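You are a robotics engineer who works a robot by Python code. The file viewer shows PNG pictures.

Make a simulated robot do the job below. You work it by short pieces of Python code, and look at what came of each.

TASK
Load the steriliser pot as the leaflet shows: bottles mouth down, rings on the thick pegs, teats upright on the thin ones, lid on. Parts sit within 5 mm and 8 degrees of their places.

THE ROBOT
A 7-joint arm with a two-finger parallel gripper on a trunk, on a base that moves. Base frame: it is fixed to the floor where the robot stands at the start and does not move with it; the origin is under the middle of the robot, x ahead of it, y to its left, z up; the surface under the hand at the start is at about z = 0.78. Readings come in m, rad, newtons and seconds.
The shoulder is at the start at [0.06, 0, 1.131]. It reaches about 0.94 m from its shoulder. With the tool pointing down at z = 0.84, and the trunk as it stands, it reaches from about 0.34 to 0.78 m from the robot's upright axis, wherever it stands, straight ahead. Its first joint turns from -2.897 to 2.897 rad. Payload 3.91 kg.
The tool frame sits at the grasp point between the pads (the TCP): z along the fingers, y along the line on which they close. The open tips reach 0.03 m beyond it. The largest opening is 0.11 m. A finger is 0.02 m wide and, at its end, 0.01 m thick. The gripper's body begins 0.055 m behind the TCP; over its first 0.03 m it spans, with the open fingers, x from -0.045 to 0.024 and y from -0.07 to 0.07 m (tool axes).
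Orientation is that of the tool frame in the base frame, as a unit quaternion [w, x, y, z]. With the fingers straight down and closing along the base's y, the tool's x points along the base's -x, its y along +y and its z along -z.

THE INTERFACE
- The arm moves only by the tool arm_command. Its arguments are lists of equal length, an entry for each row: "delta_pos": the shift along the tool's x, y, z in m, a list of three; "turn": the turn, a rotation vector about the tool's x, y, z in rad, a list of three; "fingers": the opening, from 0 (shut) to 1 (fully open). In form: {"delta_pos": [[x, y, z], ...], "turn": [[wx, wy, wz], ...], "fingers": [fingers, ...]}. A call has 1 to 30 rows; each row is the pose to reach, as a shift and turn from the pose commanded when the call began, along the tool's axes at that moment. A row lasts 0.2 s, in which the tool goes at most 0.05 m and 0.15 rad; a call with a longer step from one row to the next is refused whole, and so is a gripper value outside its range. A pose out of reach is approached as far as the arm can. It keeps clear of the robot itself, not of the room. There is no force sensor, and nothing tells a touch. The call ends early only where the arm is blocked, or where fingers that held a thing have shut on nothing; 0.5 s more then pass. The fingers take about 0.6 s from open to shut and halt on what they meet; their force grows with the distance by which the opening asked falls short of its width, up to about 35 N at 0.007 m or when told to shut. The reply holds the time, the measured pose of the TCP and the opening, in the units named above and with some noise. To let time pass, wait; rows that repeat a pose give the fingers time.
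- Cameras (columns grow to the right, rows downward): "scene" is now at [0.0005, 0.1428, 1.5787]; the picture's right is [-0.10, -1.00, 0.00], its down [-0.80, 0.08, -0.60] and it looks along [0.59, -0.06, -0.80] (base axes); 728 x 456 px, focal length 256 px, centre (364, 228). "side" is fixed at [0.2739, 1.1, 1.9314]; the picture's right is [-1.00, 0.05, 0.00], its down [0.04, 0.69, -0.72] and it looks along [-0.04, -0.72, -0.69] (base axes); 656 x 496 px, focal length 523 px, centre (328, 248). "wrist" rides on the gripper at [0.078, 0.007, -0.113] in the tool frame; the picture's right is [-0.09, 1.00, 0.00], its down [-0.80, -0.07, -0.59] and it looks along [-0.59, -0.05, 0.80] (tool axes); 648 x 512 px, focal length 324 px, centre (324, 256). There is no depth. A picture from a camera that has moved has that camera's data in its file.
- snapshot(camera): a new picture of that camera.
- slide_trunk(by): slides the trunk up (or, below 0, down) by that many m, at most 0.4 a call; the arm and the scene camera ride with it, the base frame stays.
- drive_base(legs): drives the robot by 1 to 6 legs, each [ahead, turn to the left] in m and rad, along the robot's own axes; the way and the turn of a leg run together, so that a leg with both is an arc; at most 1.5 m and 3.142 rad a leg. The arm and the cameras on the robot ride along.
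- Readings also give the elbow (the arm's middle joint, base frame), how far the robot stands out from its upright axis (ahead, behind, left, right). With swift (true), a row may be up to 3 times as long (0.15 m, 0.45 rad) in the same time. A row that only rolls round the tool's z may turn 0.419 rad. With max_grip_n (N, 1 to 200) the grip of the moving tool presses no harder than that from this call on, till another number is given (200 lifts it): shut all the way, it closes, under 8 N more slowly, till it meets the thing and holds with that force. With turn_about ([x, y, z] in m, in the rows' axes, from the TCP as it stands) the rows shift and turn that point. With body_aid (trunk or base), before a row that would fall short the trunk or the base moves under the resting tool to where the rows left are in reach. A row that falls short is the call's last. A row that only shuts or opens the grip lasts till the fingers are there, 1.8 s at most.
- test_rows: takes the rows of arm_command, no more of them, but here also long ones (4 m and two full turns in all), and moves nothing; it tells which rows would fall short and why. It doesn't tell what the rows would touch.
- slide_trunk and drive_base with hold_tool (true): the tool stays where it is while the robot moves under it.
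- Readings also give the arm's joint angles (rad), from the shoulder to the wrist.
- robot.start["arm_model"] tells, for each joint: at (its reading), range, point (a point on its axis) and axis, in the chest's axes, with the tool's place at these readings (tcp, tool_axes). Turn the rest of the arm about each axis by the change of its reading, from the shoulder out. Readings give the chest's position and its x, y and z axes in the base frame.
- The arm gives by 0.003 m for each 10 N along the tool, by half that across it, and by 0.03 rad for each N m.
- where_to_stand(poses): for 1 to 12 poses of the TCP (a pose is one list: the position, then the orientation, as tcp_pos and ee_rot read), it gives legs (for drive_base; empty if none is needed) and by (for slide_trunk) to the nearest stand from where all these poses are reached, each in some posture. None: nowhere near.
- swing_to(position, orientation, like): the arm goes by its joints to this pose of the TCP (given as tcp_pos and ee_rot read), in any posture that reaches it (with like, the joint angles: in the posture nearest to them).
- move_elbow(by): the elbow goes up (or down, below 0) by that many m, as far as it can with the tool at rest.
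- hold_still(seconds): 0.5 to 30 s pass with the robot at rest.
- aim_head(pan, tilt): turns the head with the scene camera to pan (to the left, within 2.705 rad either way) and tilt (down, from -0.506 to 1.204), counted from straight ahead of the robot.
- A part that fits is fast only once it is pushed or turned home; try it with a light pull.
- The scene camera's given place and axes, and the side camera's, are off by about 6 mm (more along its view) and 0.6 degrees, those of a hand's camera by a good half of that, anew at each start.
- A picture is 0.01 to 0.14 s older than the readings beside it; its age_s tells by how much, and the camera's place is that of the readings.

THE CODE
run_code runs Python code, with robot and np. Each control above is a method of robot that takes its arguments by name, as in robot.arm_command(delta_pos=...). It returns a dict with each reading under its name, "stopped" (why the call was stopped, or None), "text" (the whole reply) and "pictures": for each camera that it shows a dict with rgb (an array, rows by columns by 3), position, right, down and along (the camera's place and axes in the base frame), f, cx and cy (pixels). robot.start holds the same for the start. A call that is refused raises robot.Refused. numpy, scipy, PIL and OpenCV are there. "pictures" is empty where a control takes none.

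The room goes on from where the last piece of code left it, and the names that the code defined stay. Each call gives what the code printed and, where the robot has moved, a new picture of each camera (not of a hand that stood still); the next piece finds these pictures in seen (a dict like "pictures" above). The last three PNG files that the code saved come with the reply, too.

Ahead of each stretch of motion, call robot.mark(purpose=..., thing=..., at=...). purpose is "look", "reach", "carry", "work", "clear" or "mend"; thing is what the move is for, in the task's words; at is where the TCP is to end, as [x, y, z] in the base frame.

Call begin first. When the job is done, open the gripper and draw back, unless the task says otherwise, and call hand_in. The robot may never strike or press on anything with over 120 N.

Request:
begin()

```text
The code runs in /workdir/runs/start0.
time: 0.0
tcp_pos: [0.4022, 0.1438, 1.1062]
ee_rot: [-0.001, 0.0, 1.0, 0.0]
width: 0.11
joint angles: [-0.363, 0.103, 0.035, 2.155, -0.005, 0.883, 0.401]
elbow: [0.1318, 0.0293, 1.5061]
trunk travel left (down, up): [-0.576, 0.034]
robot x, y, heading: [0.0029, -0.002, -0.002]
stands out: [0.459, 0.25, 0.258, 0.258]
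chest position: [0.0002, 0.0013, 1.1307]
chest axes: [[1.0, 0.0, 0.0], [0.0, 1.0, -0.0001], [0.0, 0.0001, 1.0]]
head pan, tilt: [-0.096, 0.93]
at 0 s; pictures: scene, wrist, side
```

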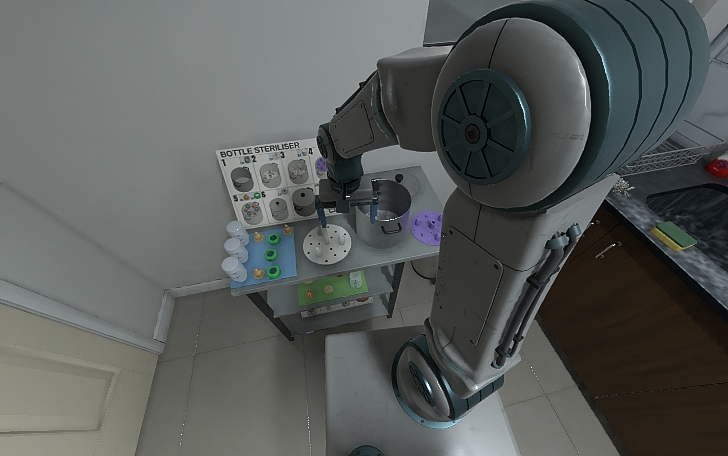

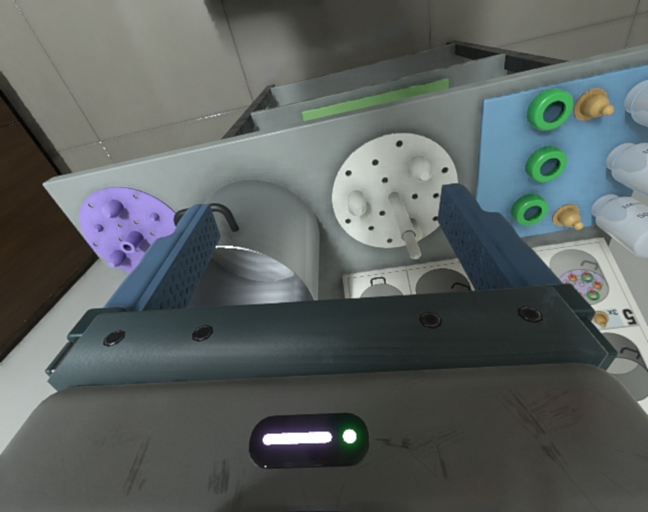

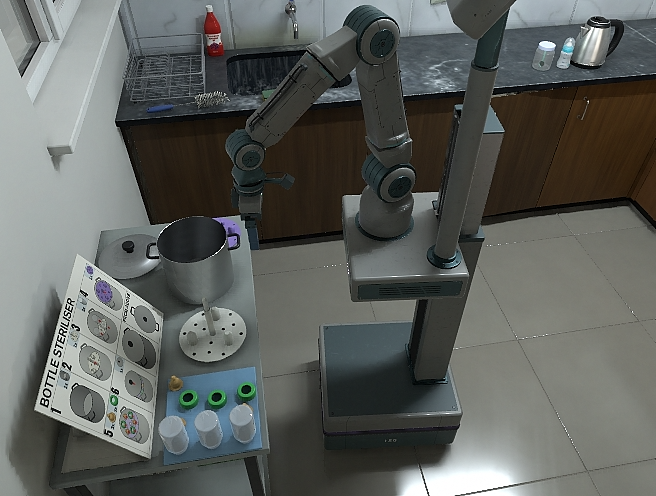

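```python
from PIL import Image
import cv2
print(robot.start.keys())
print(robot.start['text'])
print(robot.start['arm_model'])
P=robot.start['pictures']
for k,v in P.items():
    print(k,{a:b for a,b in v.items() if a!='rgb'})
def crop(pic,box,s,name):
    im=Image.fromarray(pic['rgb'] if isinstance(pic,dict) else pic).crop(box)
    im=im.resize((int(im.width*s),int(im.height*s)),Image.BICUBIC); im.save(name)
crop(P['scene'],(205,125,455,305),5,'a.png')
crop(P['side'],(20,200,280,480),4,'b.png')
```

```text
dict_keys(['stopped', 'text', 'time', 'tcp_pos', 'ee_rot', 'width', 'joint angles', 'elbow', 'trunk travel left (down, up)', 'robot x, y, heading', 'stands out', 'chest position', 'chest axes', 'head pan, tilt', 'pictures', 'arm_model'])
time: 0.0
tcp_pos: [0.4022, 0.1438, 1.1062]
ee_rot: [-0.001, 0.0, 1.0, 0.0]
width: 0.11
joint angles: [-0.363, 0.103, 0.035, 2.155, -0.005, 0.883, 0.401]
elbow: [0.1318, 0.0293, 1.5061]
trunk travel left (down, up): [-0.576, 0.034]
robot x, y, heading: [0.0029, -0.002, -0.002]
stands out: [0.459, 0.25, 0.258, 0.258]
chest position: [0.0002, 0.0013, 1.1307]
chest axes: [[1.0, 0.0, 0.0], [0.0, 1.0, -0.0001], [0.0, 0.0001, 1.0]]
head pan, tilt: [-0.096, 0.93]
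{'at': [-0.36303, 0.10263, 0.03508, 2.15601, -0.00471, 0.88296, 0.4009], 'range': [[-2.86234, 2.86234], [-1.46608, 2.05949], [-2.56563, 2.56563], [0.03491, 2.56563], [-2.86234, 2.86234], [-2.00713, 2.00713], [-3.00197, 3.00197]], 'point': [[0.06, -0.0001, -0.1599], [0.06, -0.0001, 0.0001], [0.0709, 0.004, 0.1135], [0.131, 0.0282, 0.3742], [0.2329, 0.0712, 0.3323], [0.4022, 0.143, 0.1812], [0.4022, 0.143, 0.1112]], 'axis': [[0.0, 0.0001, -1.0], [-0.3551, 0.9348, 0.0001], [0.0957, 0.0363, 0.9947], [-0.3875, 0.9219, 0.0037], [0.7114, 0.3016, -0.6348], [-0.3902, 0.9207, 0.0001], [0.0, 0.0001, -1.0]], 'slides': [False, False, False, False, False, False, False], 'tcp': [0.4022, 0.143, -0.0238], 'tool_axes': [[-1.0, -0.0001, 0.0], [-0.0001, 1.0, 0.0001], [0.0, 0.0001, -1.0]]}
scene {'position': array([5.0000e-04, 1.4280e-01, 1.5787e+00]), 'right': array([-9.620e-02, -9.954e-01,  1.000e-04]), 'down': array([-0.7985,  0.0771, -0.597 ]), 'along': array([ 0.5942, -0.0575, -0.8022]), 'f': 255.5, 'cx': 364.0, 'cy': 228.0, 'age_s': 0.051}
wrist {'position': array([0.3225, 0.151 , 1.2207]), 'right': array([0.0888, 0.996 , 0.0016]), 'down': array([ 0.8011, -0.0724,  0.5941]), 'along': array([ 0.5919, -0.0514, -0.8044]), 'f': 323.6, 'cx': 324.0, 'cy': 256.0, 'age_s': 0.026}
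side {'position': array([0.2739, 1.1   , 1.9314]), 'right': array([-0.9986,  0.0526,  0.    ]), 'down': array([ 0.0363,  0.689 , -0.7238]), 'along': array([-0.0381, -0.7228, -0.69  ]), 'f': 523.2, 'cx': 328.0, 'cy': 248.0, 'age_s': 0.061}
at 0 s; pictures: a.png, b.png
```

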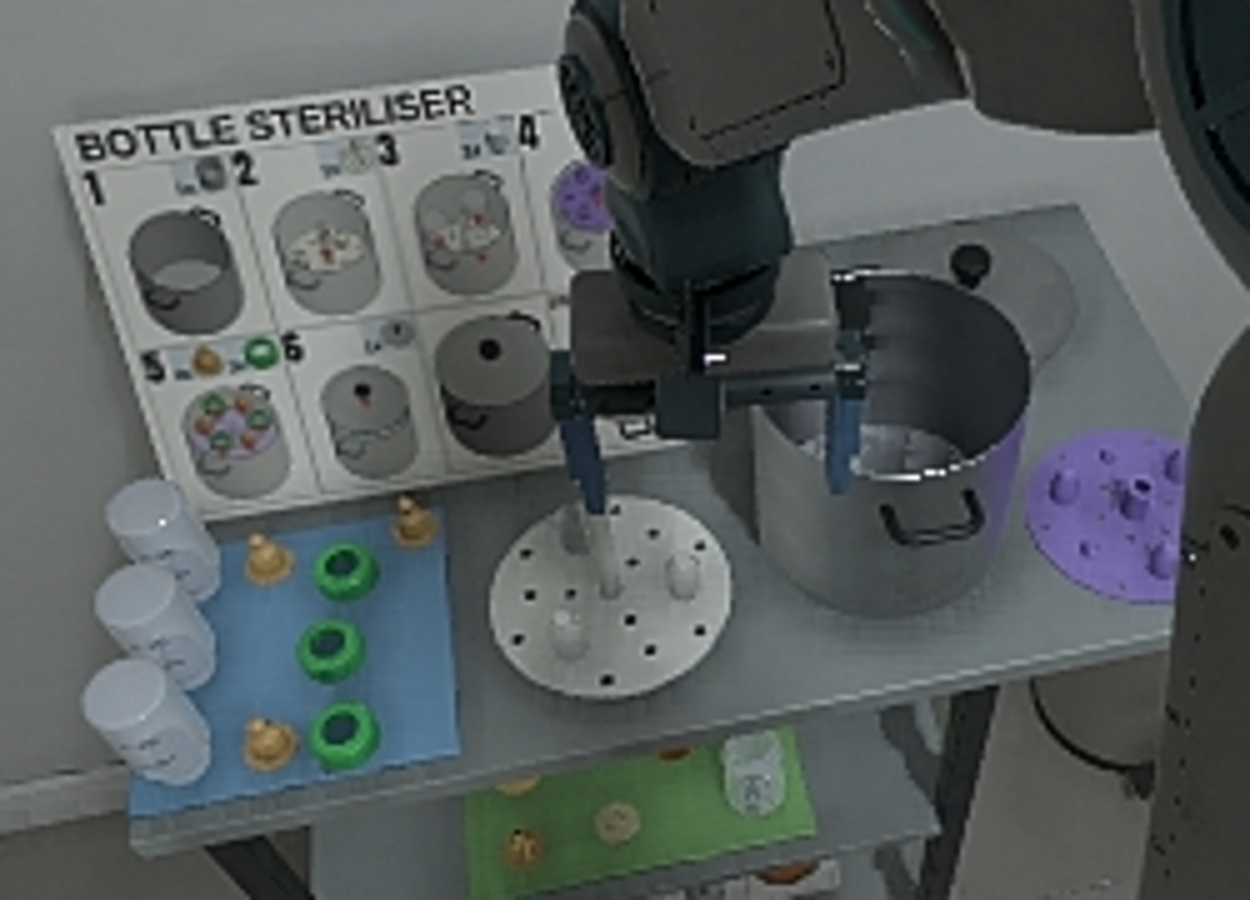

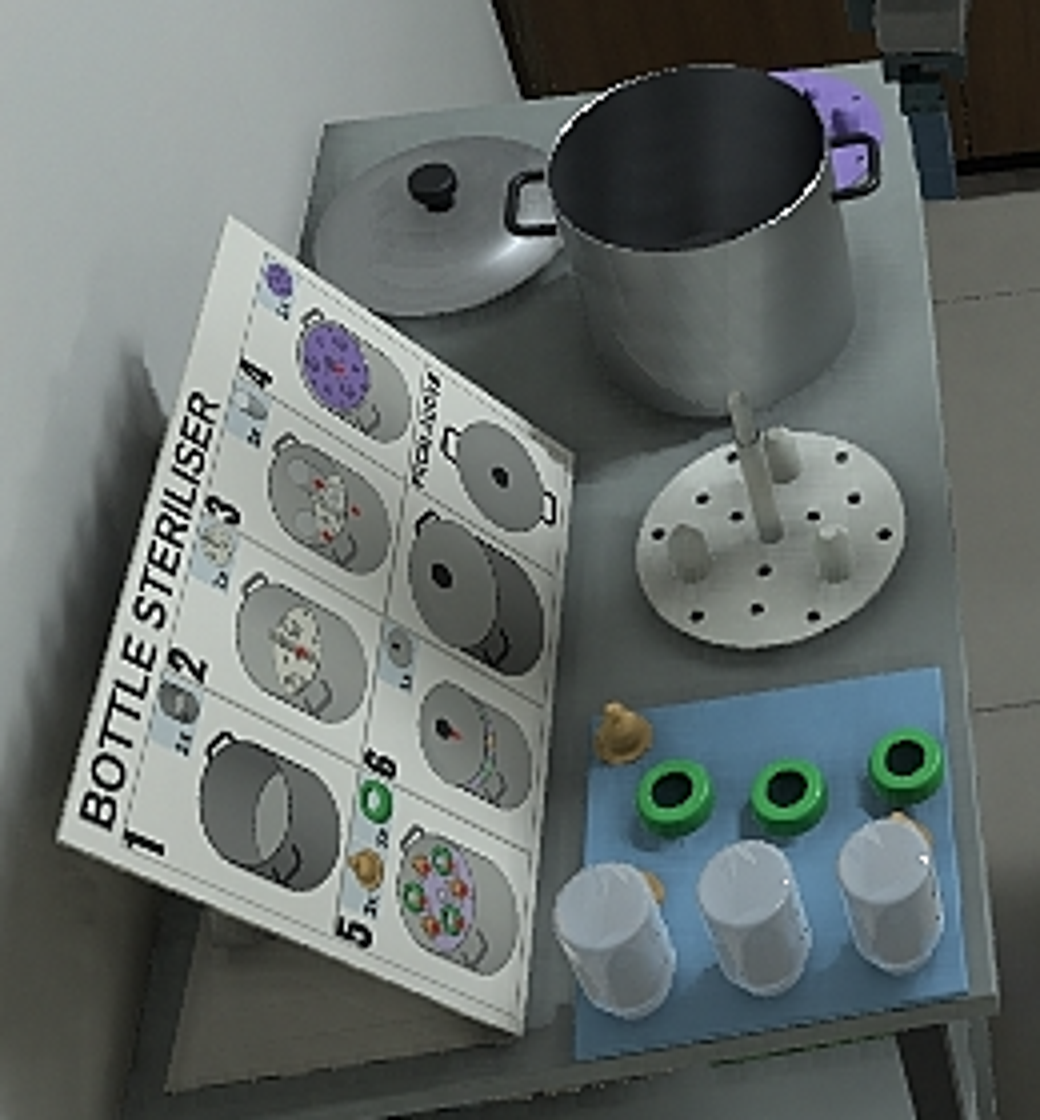

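```python
def snap(cam,n=1):
    acc=None
    for i in range(n):
        r=robot.snapshot(camera=cam); p=r['pictures'][cam]
        a=p['rgb'].astype(np.float32)
        acc=a if acc is None else acc+a
    p=dict(p); p['rgb']=np.clip(acc/n+0.5,0,255).astype(np.uint8); p['rgbf']=acc/n
    return p
S0=snap('scene',8); D0=snap('side',8); W0=snap('wrist',8)
print(robot.snapshot(camera='wrist')['text'])
src=np.float32([[35,410],[77.5,253.5],[163.5,314],[151,459]])
H=cv2.getPerspectiveTransform(src,np.float32([[0,0],[1400,0],[1400,1000],[0,1000]]))
Image.fromarray(cv2.warpPerspective(D0['rgb'],H,(1400,1000),flags=cv2.INTER_CUBIC)).save('a.png')
crop(W0,(324,50,648,300),4,'b.png')
crop(W0,(40,130,340,320),4,'c.png')
```

```text
taken
at 0 s; pictures: a.png, b.png, c.png
```

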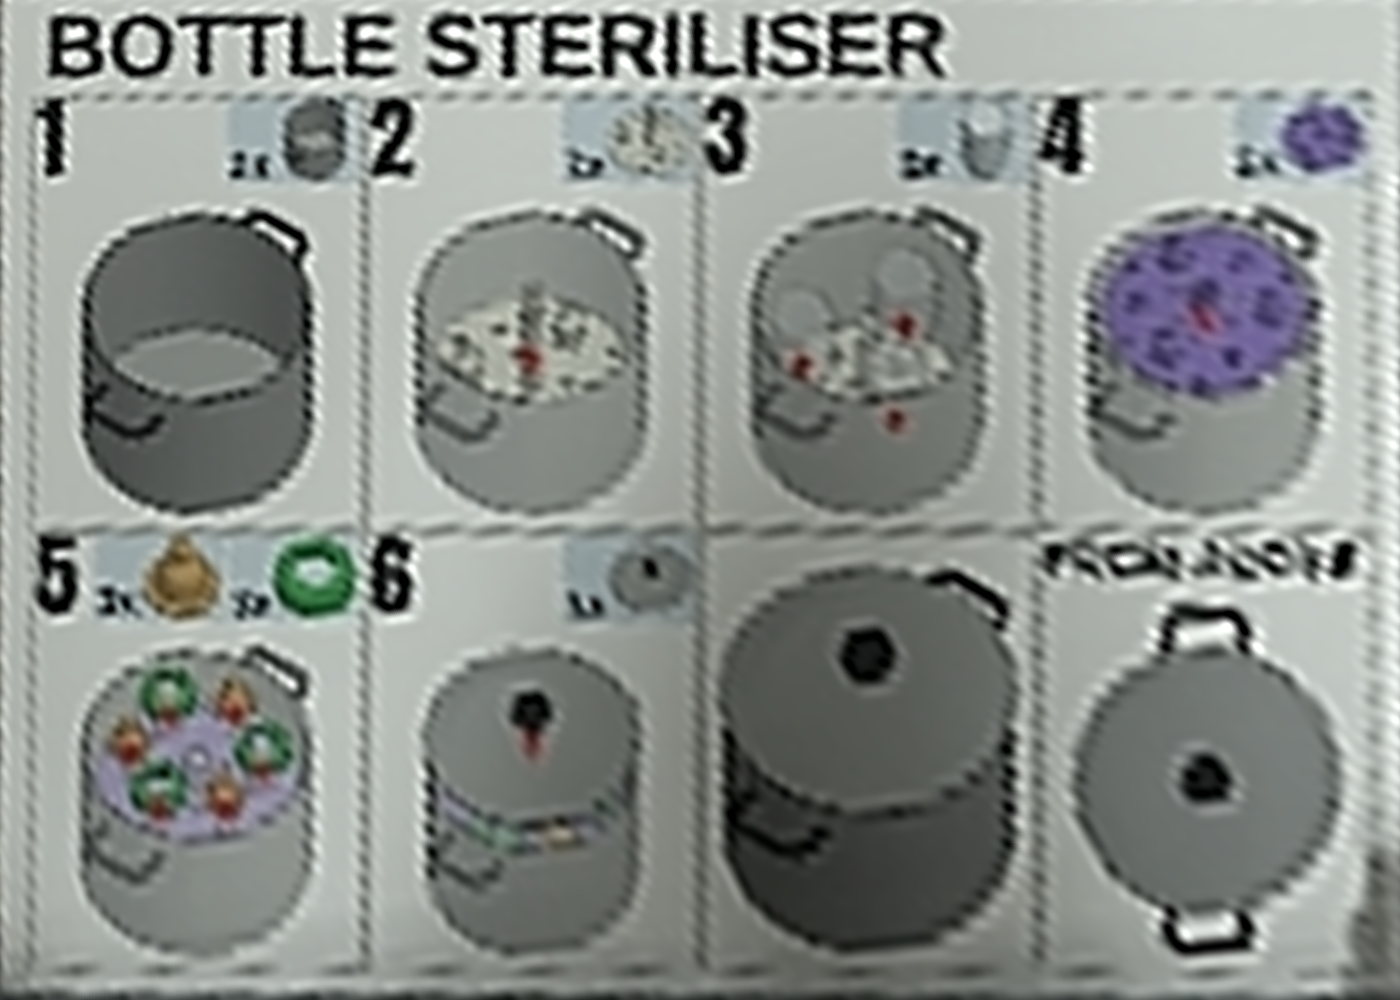

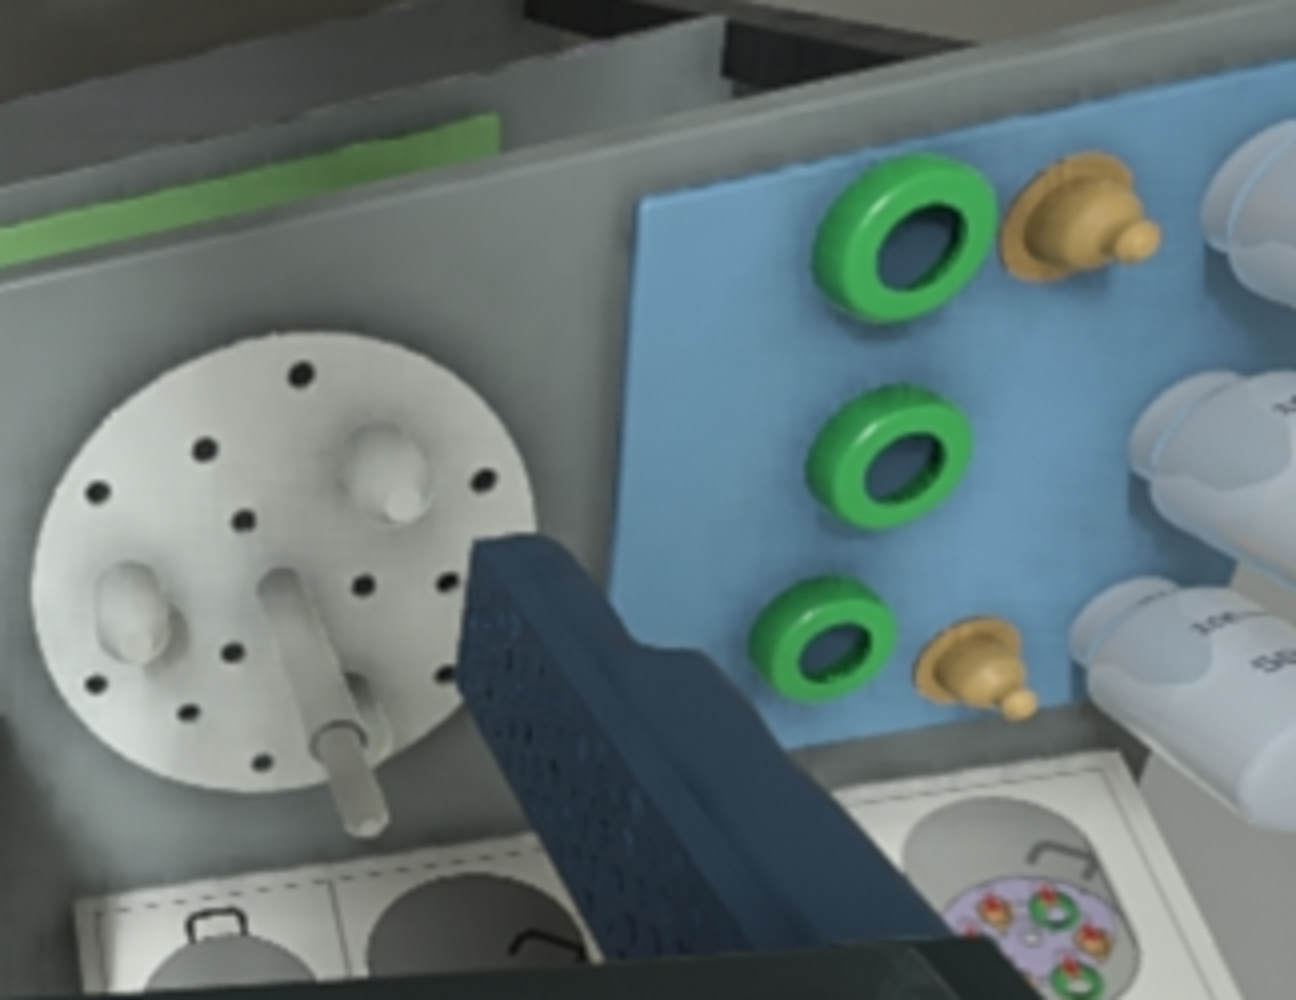

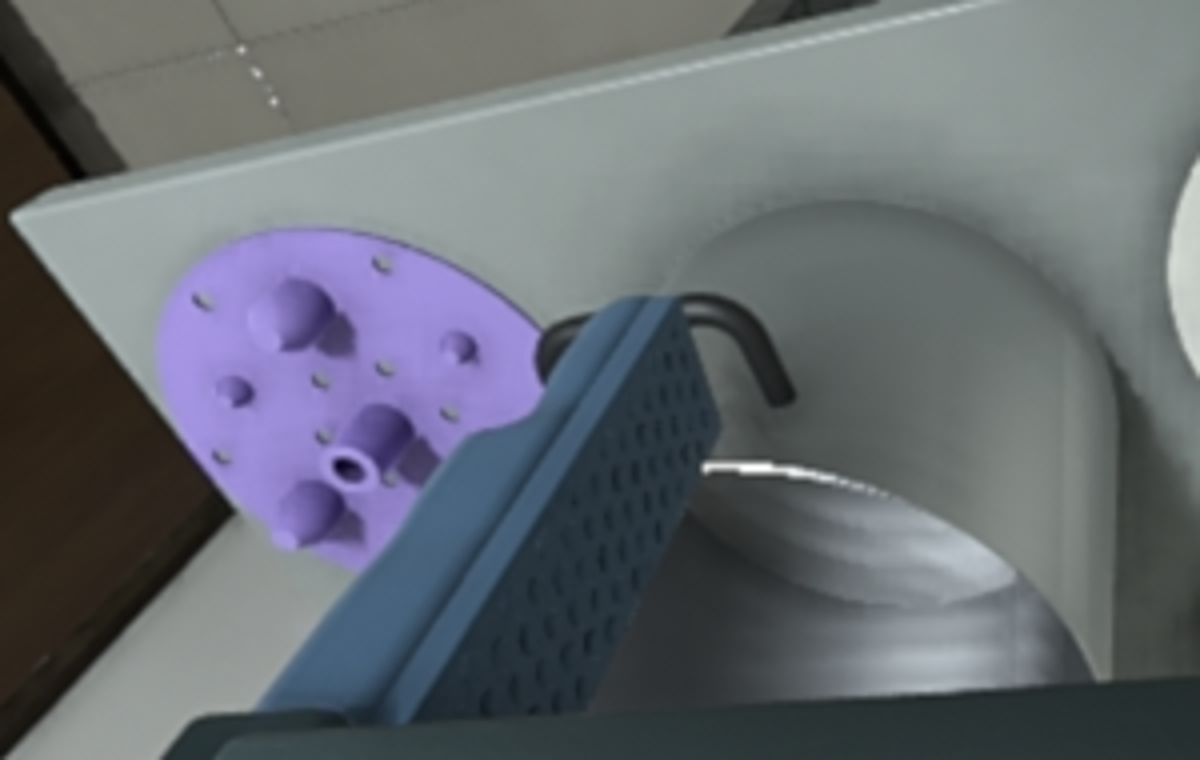

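```python
from scipy.spatial.transform import Rotation as Rot
from scipy.optimize import least_squares
from scipy import ndimage as ndi
np.set_printoptions(precision=4,suppress=True,linewidth=160)
def camR(p):
    R=np.array([p['right'],p['down'],p['along']],float).T
    u,s,vt=np.linalg.svd(R); return u@vt
def proj(p,X):
    X=np.asarray(X,float); c=(X-p['position'])@camR(p)
    return np.stack([p['cx']+p['f']*c[...,0]/c[...,2],p['cy']+p['f']*c[...,1]/c[...,2]],-1)
def ray(p,uv):
    uv=np.asarray(uv,float)
    d=np.stack([(uv[...,0]-p['cx'])/p['f'],(uv[...,1]-p['cy'])/p['f'],np.ones(uv.shape[:-1])],-1)@camR(p).T
    return d/np.linalg.norm(d,axis=-1,keepdims=True)
def onz(p,uv,z):
    d=ray(p,uv); t=(z-p['position'][2])/d[...,2]
    return p['position']+d*t[...,None]
def tri(*obs):
    A=np.zeros((3,3));b=np.zeros(3)
    for p,uv in obs:
        d=ray(p,uv);M=np.eye(3)-np.outer(d,d);A+=M;b+=M@p['position']
    X=np.linalg.solve(A,b)
    return X,[np.round(proj(p,X)-uv,1) for p,uv in obs]
s=lambda x,y:(S0,(205+x/5,125+y/5))
d=lambda x,y:(D0,(20+x/4,200+y/4))
w=lambda x,y:(W0,(324+x/4,50+y/4))
w2=lambda x,y:(W0,(40+x/4,130+y/4))
print('hole',tri(s(607,680),d(885,534),w(301,374)))
print('hole',tri(s(699,631),d(842,457),w(98,492)))
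print('hole',tri(s(518,639),d(813,616),w(484,480)))
print('post top',tri(d(737,396),w(367,826)))
print('post shoulder',tri(d(748,436),w(336,742)))
print('post base',tri(s(611,590),d(771,534),w(281,588)))
print('peg',tri(s(566,618),d(830,532),w(403,505)))
print('mat corner',tri(s(459,752),d(940,667),w(640,203)))
print('ring1',tri(s(343,727),d(907,757),w(915,245)))
print('ring2',tri(s(329,642),d(788,787),w(899,464)))
print('ring3',tri(s(344,563),d(674,789),w(830,645)))
print('teat3 top',tri(s(405,502),d(612,710)))
print('teat1 top',tri(s(255,724),w(1137,241)))
print('teat2 top',tri(s(255,541),w(1020,704)))
print('b1',tri(s(126,696),d(884,859)))
print('b2',tri(s(136,599),d(746,882)))
print('b3',tri(s(146,512),d(606,905)))
print('knob',tri(s(971,260),d(432,179)))
print('hub',tri(s(1142,486),w2(348,467)))
print('table corner',tri(s(1078,205),d(325,126)))
print('table corner',tri(w2(12,215),d(882,62)))
print('table corner',tri(s(130,845),d(997,997)))
print(np.abs(snap('side')['rgbf']-D0['rgbf']).mean())
```

```text
hole (array([0.4587, 0.2333, 0.7955]), [array([-0.7, -2. ]), array([0.9, 0.9]), array([-3. , -3.1])])
hole (array([0.4926, 0.1664, 0.7959]), [array([-0.5, -2. ]), array([1. , 1.1]), array([-2.7, -2.9])])
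hole (array([0.5   , 0.2968, 0.7953]), [array([-0.7, -2.3]), array([1.3, 0.9]), array([-3.1, -3.1])])
post top (array([0.5364, 0.231 , 0.9425]), [array([-0.1, -0.1]), array([ 0.1, -0.3])])
post shoulder (array([0.5355, 0.2308, 0.9032]), [array([0., 0.]), array([-0. ,  0.1])])
post base (array([0.5344, 0.2297, 0.796 ]), [array([-0.7, -2. ]), array([1.1, 0.9]), array([-2.8, -2.7])])
peg (array([0.4887, 0.2582, 0.8338]), [array([-1.1, -2.1]), array([0.8, 0.6]), array([-4. , -3.9])])
mat corner (array([0.4175, 0.335 , 0.7885]), [array([-0.7, -2.3]), array([1.1, 0.8]), array([-3.3, -3.9])])
ring1 (array([0.4325, 0.4099, 0.8079]), [array([-1., -2.]), array([0.9, 0.4]), array([-3.7, -3.6])])
ring2 (array([0.5015, 0.4269, 0.808 ]), [array([-0.8, -2.1]), array([1.3, 0.6]), array([-3.2, -3. ])])
ring3 (array([0.5692, 0.4243, 0.8074]), [array([-0.8, -2. ]), array([1.5, 0.6]), array([-3. , -2.4])])
teat3 top (array([0.6107, 0.3762, 0.8177]), [array([ 0.5, -1.4]), array([1.8, 1.3])])
teat1 top (array([0.4322, 0.4644, 0.8207]), [array([-1.2, -1.7]), array([-3.7, -4.9])])
teat2 top (array([0.5793, 0.4814, 0.8308]), [array([-0.6, -2.3]), array([-1.6, -6. ])])
b1 (array([0.4278, 0.5172, 0.8771]), [array([ 0.9, -2. ]), array([2.6, 1.3])])
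b2 (array([0.5016, 0.5267, 0.876 ]), [array([ 0.8, -1.9]), array([2.6, 1.5])])
b3 (array([0.5755, 0.5357, 0.8746]), [array([ 0.7, -1.9]), array([2.7, 1.7])])
knob (array([ 0.819 , -0.091 ,  0.8316]), [array([ 0.6, -1.4]), array([1.4, 1.7])])
hub (array([ 0.5853, -0.1855,  0.7962]), [array([ 0.1, -0.7]), array([ 0.3, -1.6])])
table corner (array([ 0.9527, -0.2271,  0.7702]), [array([ 0.6, -1.3]), array([1.2, 1.6])])
table corner (array([ 0.5004, -0.3148,  0.7445]), [array([-2.5,  4.9]), array([1.7, 1.8])])
table corner (array([0.3748, 0.5471, 0.772 ]), [array([ 0.6, -1.4]), array([1.9, 0.8])])
0.6806976
at 0 s; pictures: none, as the robot has not moved
```

```python
def cropg(pic,box,s,name,gain=1.0,gamma=1.0,pts=None,curves=None):
    a=pic['rgbf'] if 'rgbf' in pic else pic['rgb'].astype(np.float32)
    x0,y0,x1,y1=[int(v) for v in box]
    M=np.float32([[s,0,(-x0+0.5)*s-0.5],[0,s,(-y0+0.5)*s-0.5]])
    im=cv2.warpAffine(a,M,(int((x1-x0)*s),int((y1-y0)*s)),flags=cv2.INTER_CUBIC)
    im=np.clip(255*(np.clip(im*gain,0,255)/255)**gamma,0,255).astype(np.uint8).copy()
    cols=[(255,0,0),(255,255,0),(0,255,255),(255,0,255),(0,255,0),(255,128,0)]
    if curves is not None:
        for i,c in enumerate(curves):
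            q=(proj(pic,c)-[x0,y0])*s-0.5
            for u in q:
                if np.all(np.abs(u)<1e4): cv2.circle(im,(int(round(u[0])),int(round(u[1]))),1,cols[i%6],-1)
    if pts is not None:
        for i,u in enumerate(pts):
            u=(np.array(u)-[x0,y0])*s-0.5
            cv2.drawMarker(im,(int(round(u[0])),int(round(u[1]))),(255,0,0),cv2.MARKER_CROSS,9,1)
            cv2.putText(im,str(i),(int(u[0])+6,int(u[1])-6),0,0.5,(255,255,0),1)
    if name: Image.fromarray(im).save(name)
    return im
cropg(D0,(90,205,260,375),7,'a.png',1.2,0.8)
cropg(S0,(295,155,455,275),8,'b.png',1.2,0.8)
cropg(D0,(150,360,275,470),9,'c.png',1.2,0.9)
```

```text
at 0 s; pictures: a.png, b.png, c.png
```

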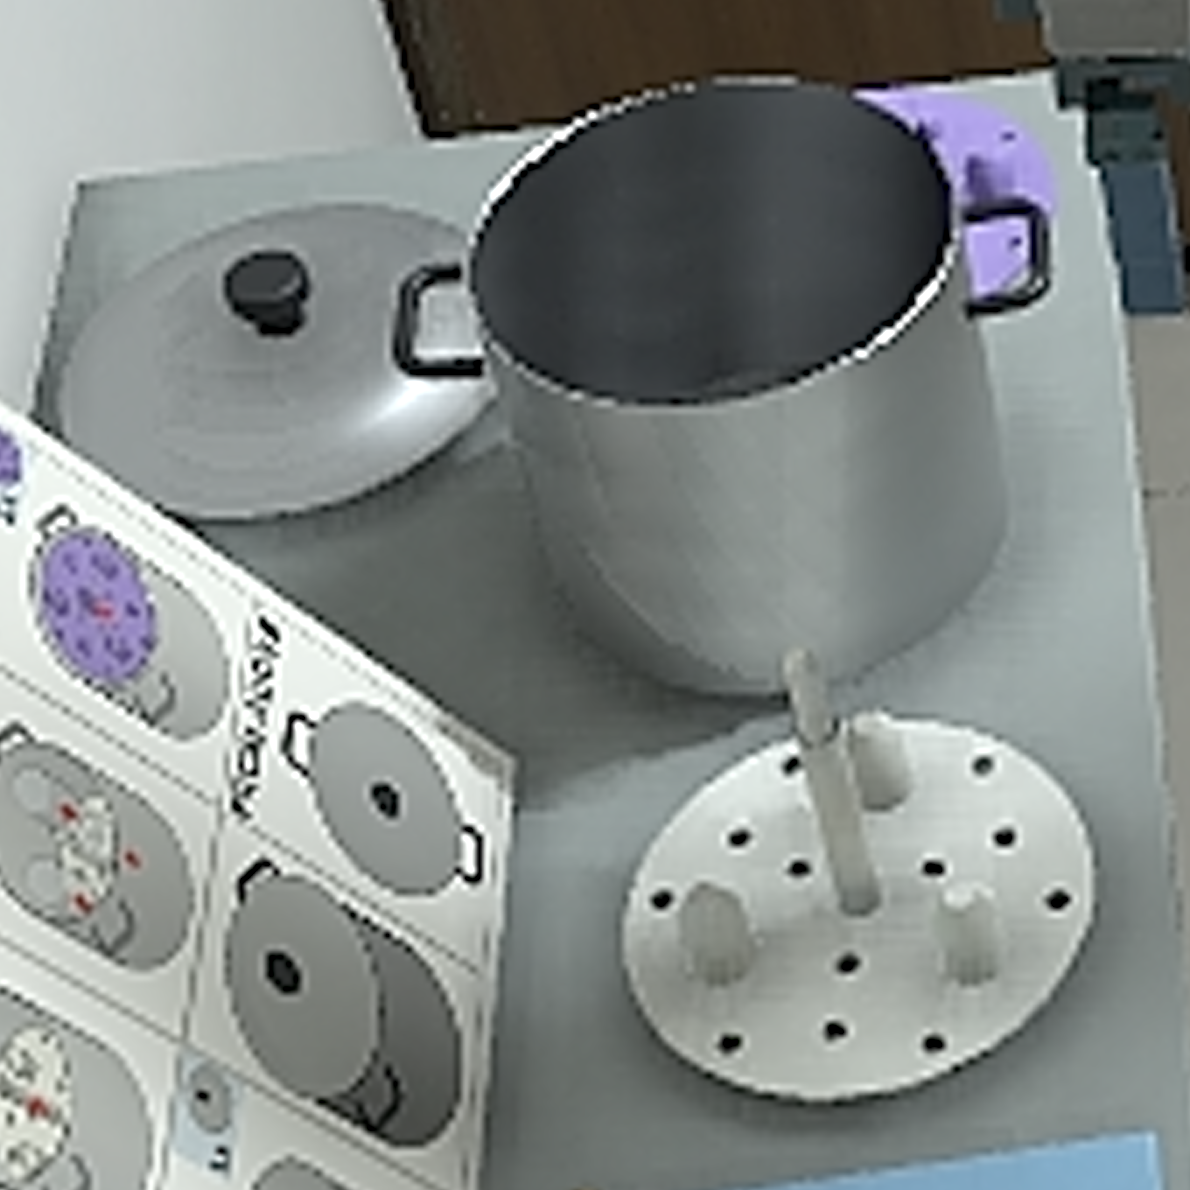

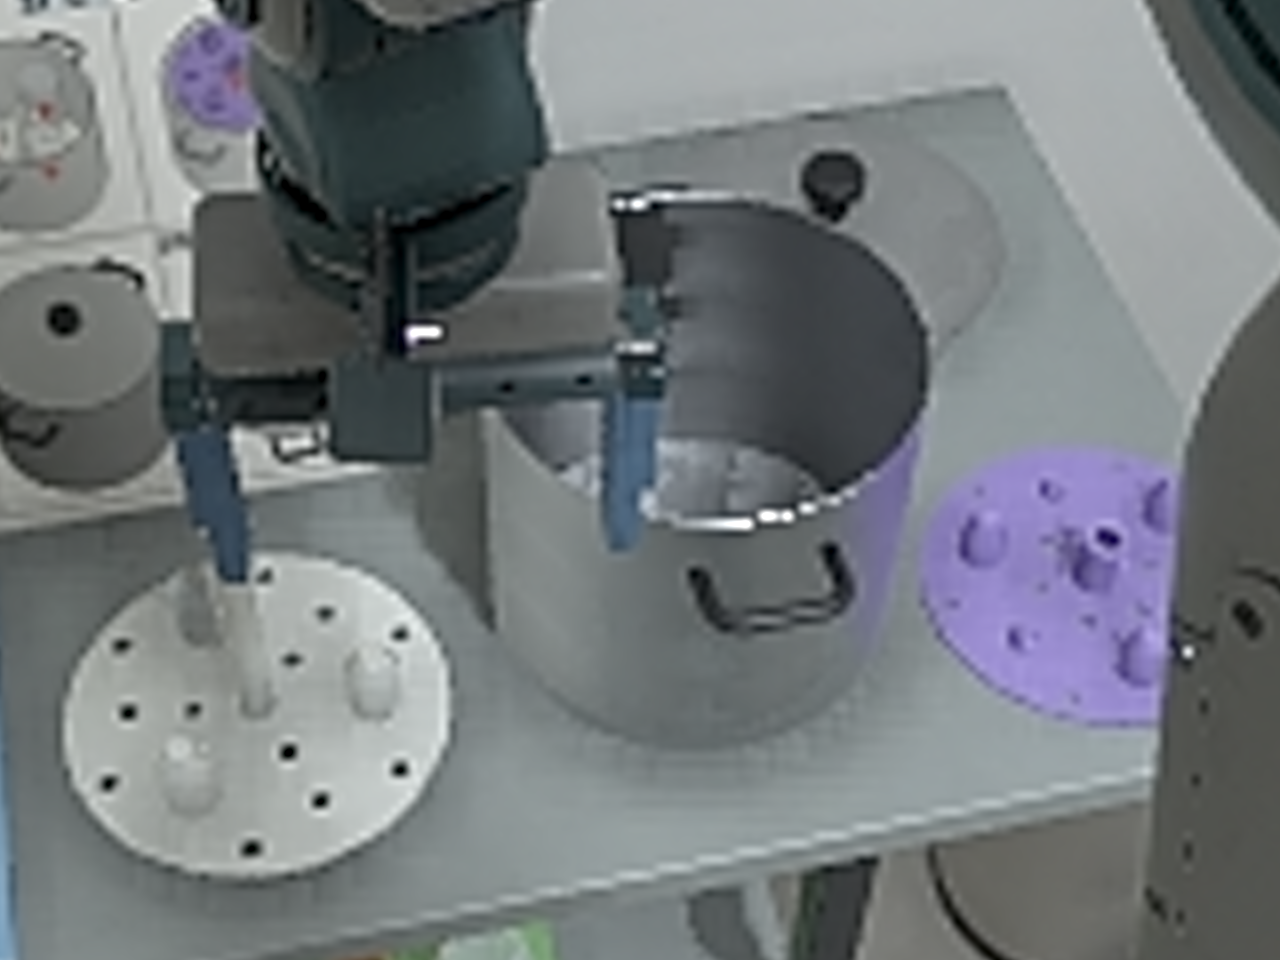

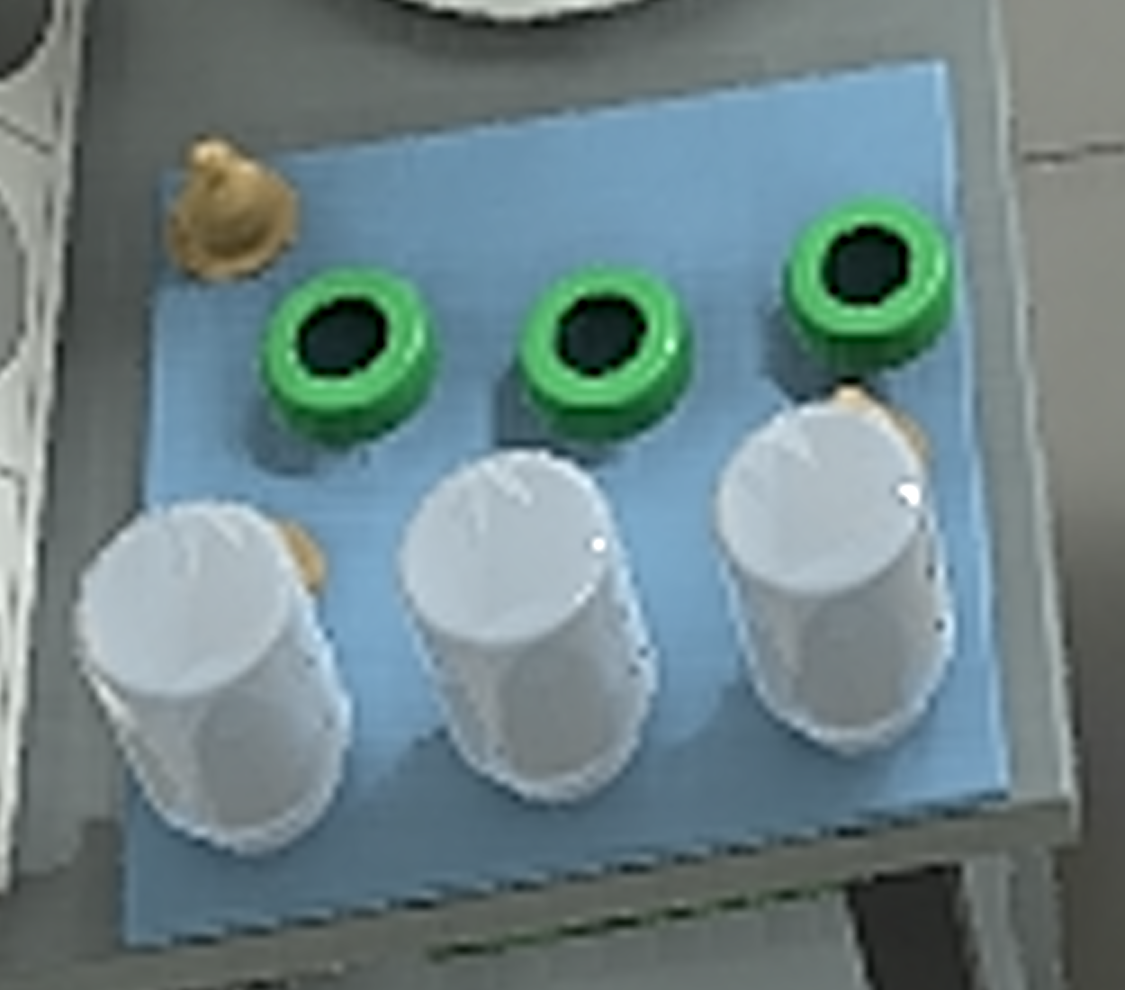

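```python
PICS={}; PAR={}; PRI={}; OBS=[]
def par(n,v,s=None):
    v=np.atleast_1d(np.array(v,float)); PAR[n]=v.copy()
    PRI[n]=(v.copy(),np.ones_like(v)*(0.3 if s is None else np.array(s,float)))
par('c_scene',np.zeros(6),[.005,.005,.008,.008,.008,.008]); par('c_side',np.zeros(6),[.005,.005,.008,.008,.008,.008]); par('c_wrist',np.zeros(6),[.003,.003,.004,.005,.005,.005])
for c in ['scene','side','wrist']: par('k_'+c,[0,0],[0.01,0.02])
def addpic(n,p,cam):
    p['cam']=cam; p['name']=n; PICS[n]=p
    par('p_'+n,np.zeros(6),[.0003]*3+[.001]*3)
def cor(n,V=None):
    V=PAR if V is None else V
    p=PICS[n] if isinstance(n,str) else n
    if 'R0' not in p: p['R0']=camR(p)
    R=p['R0']; c=V['c_'+p['cam']]+V.get('p_'+p.get('name','?'),0)
    R2=R@cv2.Rodrigues(c[3:])[0]; q=dict(p); q['position']=p['position']+R@c[:3]
    q['right'],q['down'],q['along']=R2.T; q['R']=R2
    k=V['k_'+p['cam']]; q['f']=p['f']*(1+k[0]); q['k1']=k[1]
    return q
def camR(p):
    if 'R' in p: return p['R']
    R=np.array([p['right'],p['down'],p['along']],float).T
    u,s,vt=np.linalg.svd(R); return u@vt
def proj(p,X):
    X=np.asarray(X,float); c=(X-p['position'])@camR(p)
    x=c[...,:2]/c[...,2:]; x=x*(1+p.get('k1',0)*(x**2).sum(-1,keepdims=True))
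    return x*p['f']+[p['cx'],p['cy']]
def ray(p,uv):
    uv=np.asarray(uv,float); xd=(uv-[p['cx'],p['cy']])/p['f']; x=xd
    if p.get('k1',0):
        for i in range(6): x=xd/(1+p['k1']*(x**2).sum(-1,keepdims=True))
    d=np.concatenate([x,np.ones(uv.shape[:-1]+(1,))],-1)@camR(p).T
    return d/np.linalg.norm(d,axis=-1,keepdims=True)
def circ(c,r,n=90,a0=0,a1=2*np.pi):
    a=np.linspace(a0,a1,n,endpoint=False); return np.array(c)+r*np.stack([np.cos(a),np.sin(a),0*a],-1)
def circres(p,c,r,uv):
    X=onz(p,uv,c[2])-c; n=X/np.linalg.norm(X,axis=-1,keepdims=True)
    t=np.stack([-n[:,1],n[:,0],0*n[:,0]],-1)
    q=proj(p,c+n*r); tq=proj(p,c+n*r+t*1e-4)-q; tq/=np.linalg.norm(tq,axis=-1,keepdims=True)
    e=uv-q; return e[:,0]*tq[:,1]-e[:,1]*tq[:,0]
def opt(n,f,uv,s=0.4,tag=''): OBS.append(dict(k='p',pic=n,f=f,uv=np.array(uv,float),s=s,tag=tag))
def ocirc(n,f,uv,s=0.7,tag=''): OBS.append(dict(k='c',pic=n,f=f,uv=np.array(uv,float),s=s,tag=tag))
def ores(o,V,C):
    p=C[o['pic']]
    if o['k']=='p': return (proj(p,o['f'](V))-o['uv']).ravel()
    c,r=o['f'](V); return circres(p,np.array(c,float),r,o['uv'])
class Track(dict):
    def __init__(s,*a): dict.__init__(s,*a); s.used=set()
    def __getitem__(s,k): s.used.add(k); return dict.__getitem__(s,k)
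    def get(s,k,d=None):
        if k in s: return s[k]
        return d
SIG={}
def solve(iters=8,show=True,only=None):
    names=[n for n in PAR if only is None or n in only]; off={}; k=0
    for n in names: off[n]=k; k+=len(PAR[n])
    for it in range(iters):
        H=np.zeros((k,k)); g=np.zeros(k); C={n:cor(n) for n in PICS}; CP={}
        for n in names:
            m,s=PRI[n]; i=np.arange(off[n],off[n]+len(m)); H[i,i]+=1/s**2; g[i]+=(PAR[n]-m)/s**2
        for o in OBS:
            T=Track(PAR); o['f'](T); used=[n for n in T.used if n in off]
            p=PICS[o['pic']]; cams=[n for n in ['c_'+p['cam'],'k_'+p['cam'],'p_'+o['pic']] if n in off]
            if not used+cams: continue
            r=ores(o,PAR,C); J=[]; idx=[]
            for n in used+cams:
                for j in range(len(PAR[n])):
                    V=dict(PAR); V[n]=PAR[n].copy(); V[n][j]+=1e-6
                    if n in cams:
                        key=(o['pic'],n,j)
                        if key not in CP: CP[key]={o['pic']:cor(o['pic'],V)}
                        C2=CP[key]
                    else: C2=C
                    J.append((ores(o,V,C2)-r)/1e-6); idx.append(off[n]+j)
            J=np.array(J).T; wgt=1/o['s']**2/(1+(r/(2.5*o['s']))**2)**(0.5 if it<3 else 1)
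            H[np.ix_(idx,idx)]+=J.T@(J*wgt[:,None]); g[idx]+=J.T@(r*wgt)
        dx=-np.linalg.solve(H,g)
        for n in names: PAR[n]=PAR[n]+dx[off[n]:off[n]+len(PAR[n])]
    cov=np.linalg.inv(H)
    for n in names: SIG[n]=np.sqrt(np.diag(cov))[off[n]:off[n]+len(PAR[n])]
    if show: rep()
def rep(pref=None):
    C={n:cor(n) for n in PICS}; G={}
    for o in OBS: G.setdefault((o['pic'],o['tag']),[]).append(ores(o,PAR,C))
    print('; '.join('%s/%s %.2f'%(k[0],k[1],np.sqrt(np.mean(np.concatenate(v)**2))) for k,v in G.items()))
def show(*ns):
    for n in ns: print(n,PAR[n],'+-',SIG.get(n))
def gray(p):
    return (p['rgbf'] if 'rgbf' in p else p['rgb'].astype(np.float32)).mean(-1)
def darkc(p,uv,r=3):
    g=gray(p); uv=np.array(uv,float)
    for i in range(4):
        x0,y0=int(uv[0]-r-2),int(uv[1]-r-2); n=int(2*r+6)
        if x0<0 or y0<0 or x0+n>g.shape[1] or y0+n>g.shape[0]: return None
        a=g[y0:y0+n,x0:x0+n]; Y,X=np.mgrid[y0:y0+n,x0:x0+n]+0.5
        D=np.hypot(X-uv[0],Y-uv[1]); bg=np.median(a[(D>r)&(D<r+1.6)]); lo=a[D<=r].min()
        wt=np.clip((bg-a)/(bg-lo+1e-6)-0.2,0,0.6)*(D<=r)
        if wt.sum()<=0 or bg-lo<0.25*bg: return None
        uv=np.array([(wt*X).sum(),(wt*Y).sum()])/wt.sum()
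    return uv
addpic('S0',S0,'scene'); addpic('D0',D0,'side'); addpic('W0',W0,'wrist')
hw=[(301,374),(205,450),(98,492),(243,520),(484,480),(447,582),(363,585),(446,674),(233,652),(96,684),(189,713),(262,763)]
hw=np.array([darkc(W0,w(*h)[1],4) for h in hw])
X=onz(W0,hw,0.79); c=X.mean(0); print(c)
for x in X-c: print(np.hypot(x[0],x[1]).round(4),np.degrees(np.arctan2(x[1],x[0])).round(1))
```

```text
[0.542 0.235 0.79 ]
0.0769 177.2
0.0609 -152.9
0.0774 -123.1
0.0305 -152.9
0.0765 116.8
0.0605 86.9
0.0301 86.2
0.0795 57.8
0.0306 -33.5
0.0771 -63.3
0.0606 -33.5
0.0768 -3.1
at 0 s; pictures: none, as the robot has not moved
```

```python
par('zt',[0.78],0.005)
par('rack0',[0.54,0.234,0.79,np.radians(26.9)]); par('rackr',[0.077,0.0606,0.0304])
HOL=[(0,a+b) for a in (0,120,240) for b in (-30,30)]+[(1,a+60) for a in (0,120,240)]+[(2,a+60) for a in (0,120,240)]
def rhole(V,nm,i):
    r=V[nm]; k,a=HOL[i]; a=r[3]+np.radians(a); rr=V['rackr'][k]
    return np.array([r[0]+rr*np.cos(a),r[1]+rr*np.sin(a),r[2]])
def addholes(n,uvs,nm='rack0',s=0.25):
    q=proj(cor(n),np.array([rhole(PAR,nm,i) for i in range(12)])); uvs=np.array(uvs)
    sh=uvs.mean(0)-q.mean(0)
    for u in uvs:
        i=int(np.argmin(np.linalg.norm(q+sh-u,axis=1))); opt(n,lambda V,i=i:rhole(V,nm,i),u,s,'holes')
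da=lambda x,y:(90+x/7,205+y/7); sb=lambda x,y:(295+x/8,155+y/8); dc=lambda x,y:(150+x/9,360+y/9)
addholes('W0',np.delete(hw,7,0))
addholes('D0',[darkc(D0,da(*h),2.5) for h in [(983,765),(1004,837),(1058,900),(933,868),(798,868),(738,837),(661,900),(847,963),(835,1030),(729,1043),(933,1043)]])
addholes('S0',[darkc(S0,sb(*h),2.3) for h in [(325,612),(400,634),(292,660),(121,645),(128,712),(193,710),(289,752),(400,768),(320,800),(251,848),(109,783)]])
def free(nm,obs,z=None,s=0.6):
    X=tri(*[(cor(n),u) for n,u in obs])[0]
    if z is None: par(nm,X); f=lambda V:V[nm]
    else: par(nm,X[:2]); f=lambda V:np.r_[V[nm],z(V)]
    for n,u in obs: opt(n,f,u,s,nm)
ZT=lambda V:V['zt'][0]
par('math',[0.002],0.0015); ZM=lambda V:V['zt'][0]+V['math'][0]
free('tc1',[('S0',sb(1003,87)),('D0',da(78,185))],ZT)
free('tc2',[('W0',w2(10,215)[1]),],ZT) if 0 else None
free('tc3',[('S0',s(131,843)[1]),('D0',dc(1078,798))],ZT,1.0)
free('mc1',[('S0',s(459,752)[1]),('D0',dc(944,62)),('W0',w(638,203)[1])],ZM)
free('mc2',[('S0',s(129,817)[1]),('D0',dc(1010,790))],ZM)
free('mc3',[('S0',s(446,509)[1]),('D0',dc(160,175))],ZM,1.0)
par('ringh',[0.018]); ZR=lambda V:ZM(V)+V['ringh'][0]
free('ring1',[('S0',s(343,727)[1]),('D0',dc(866,264)),('W0',w(920,248)[1])],ZR)
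free('ring2',[('S0',s(329,642)[1]),('D0',dc(602,334)),('W0',w(903,468)[1])],ZR)
free('ring3',[('S0',s(344,563)[1]),('D0',dc(342,337)),('W0',w(834,654)[1])],ZR)
par('teath',[0.038]); ZE=lambda V:ZM(V)+V['teath'][0]
free('teat1',[('S0',s(255,724)[1]),('W0',w(1137,241)[1])],ZE)
free('teat2',[('S0',s(255,541)[1]),('W0',w(1020,704)[1])],ZE)
free('teat3',[('S0',s(405,502)[1]),('D0',dc(208,157))],ZE)
free('hub',[('S0',sb(1106,538)),('W0',w2(348,467)[1])])
free('knob',[('S0',sb(833,177)),('D0',da(265,281))])
par('pot',[0.57,0.01,0.95]); par('potr',[0.095,0.093])
ocirc('D0',lambda V:(V['pot'],V['potr'][0]),[da(*h) for h in [(468,280),(485,213),(535,153),(610,108),(690,86),(760,80),(850,98),(920,143),(956,215),(940,275),(880,344),(790,390),(670,408),(570,394),(495,346)]],0.6,'rim')
ocirc('S0',lambda V:(V['pot'],V['potr'][0]),[sb(*h) for h in [(630,203),(700,194),(780,204),(860,243),(915,310),(930,375),(905,447),(845,497),(770,517),(720,523),(580,492),(505,425)]],0.6,'rim')
ocirc('W0',lambda V:(V['pot'],V['potr'][0]),[w2(*h)[1] for h in [(710,467),(770,467),(830,477),(885,495),(950,528),(1010,570),(1060,620),(1090,670)]],0.6,'rim')
solve()
show('c_scene','c_side','c_wrist','k_scene','k_side','k_wrist','zt','math','rack0','rackr','pot','potr','hub','knob','ring1','ring2','ring3','ringh','teat1','teat2','teat3','teath')
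```

```text
W0/holes 0.08; D0/holes 0.08; S0/holes 0.08; S0/tc1 0.34; D0/tc1 0.24; S0/tc3 0.45; D0/tc3 0.35; S0/mc1 0.19; D0/mc1 0.14; W0/mc1 0.01; S0/mc2 0.35; D0/mc2 0.20; S0/mc3 0.29; D0/mc3 0.13; S0/ring1 0.36; D0/ring1 0.11; W0/ring1 0.12; S0/ring2 0.23; D0/ring2 0.12; W0/ring2 0.09; S0/ring3 0.19; D0/ring3 0.02; W0/ring3 0.07; S0/teat1 0.26; W0/teat1 0.09; S0/teat2 0.16; W0/teat2 0.05; S0/teat3 0.14; D0/teat3 0.06; S0/hub 0.28; W0/hub 0.11; S0/knob 0.07; D0/knob 0.05; D0/rim 0.31; S0/rim 0.34; W0/rim 0.47
c_scene [ 0.0016 -0.0008 -0.0014  0.0088 -0.0051  0.0056] +- [0.0038 0.0035 0.0066 0.004  0.0044 0.0037]
c_side [-0.0013  0.0005 -0.0015 -0.0025  0.0012 -0.    ] +- [0.0043 0.0042 0.0074 0.0033 0.0036 0.004 ]
c_wrist [ 0.0003 -0.0012  0.001   0.0013 -0.0044 -0.0054] +- [0.0027 0.0026 0.0035 0.0033 0.0039 0.0035]
k_scene [-0.0004 -0.0016] +- [0.0076 0.014 ]
k_side [-0.0018  0.0107] +- [0.0078 0.0165]
k_wrist [ 0.0015 -0.0014] +- [0.0079 0.0073]
zt [0.7822] +- [0.0042]
math [0.0031] +- [0.0014]
rack0 [0.5375 0.2311 0.7939 0.4721] +- [0.004  0.0032 0.0043 0.004 ]
rackr [0.0757 0.0597 0.0299] +- [0.0007 0.0006 0.0003]
pot [0.5941 0.0208 0.9492] +- [0.0043 0.0034 0.0037]
potr [0.0948 0.093 ] +- [0.001 0.3  ]
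hub [ 0.5764 -0.1745  0.8151] +- [0.0065 0.0067 0.0084]
knob [ 0.8213 -0.0859  0.8354] +- [0.0068 0.0056 0.0057]
ring1 [0.4358 0.4132] +- [0.0037 0.0037]
ring2 [0.505  0.4301] +- [0.0039 0.0038]
ring3 [0.574  0.4276] +- [0.0042 0.0039]
ringh [0.0216] +- [0.0016]
teat1 [0.4346 0.4636] +- [0.0038 0.0042]
teat2 [0.5899 0.4879] +- [0.0046 0.0046]
teat3 [0.6136 0.381 ] +- [0.0045 0.004 ]
teath [0.038] +- [0.0027]
at 0 s; pictures: none, as the robot has not moved
```

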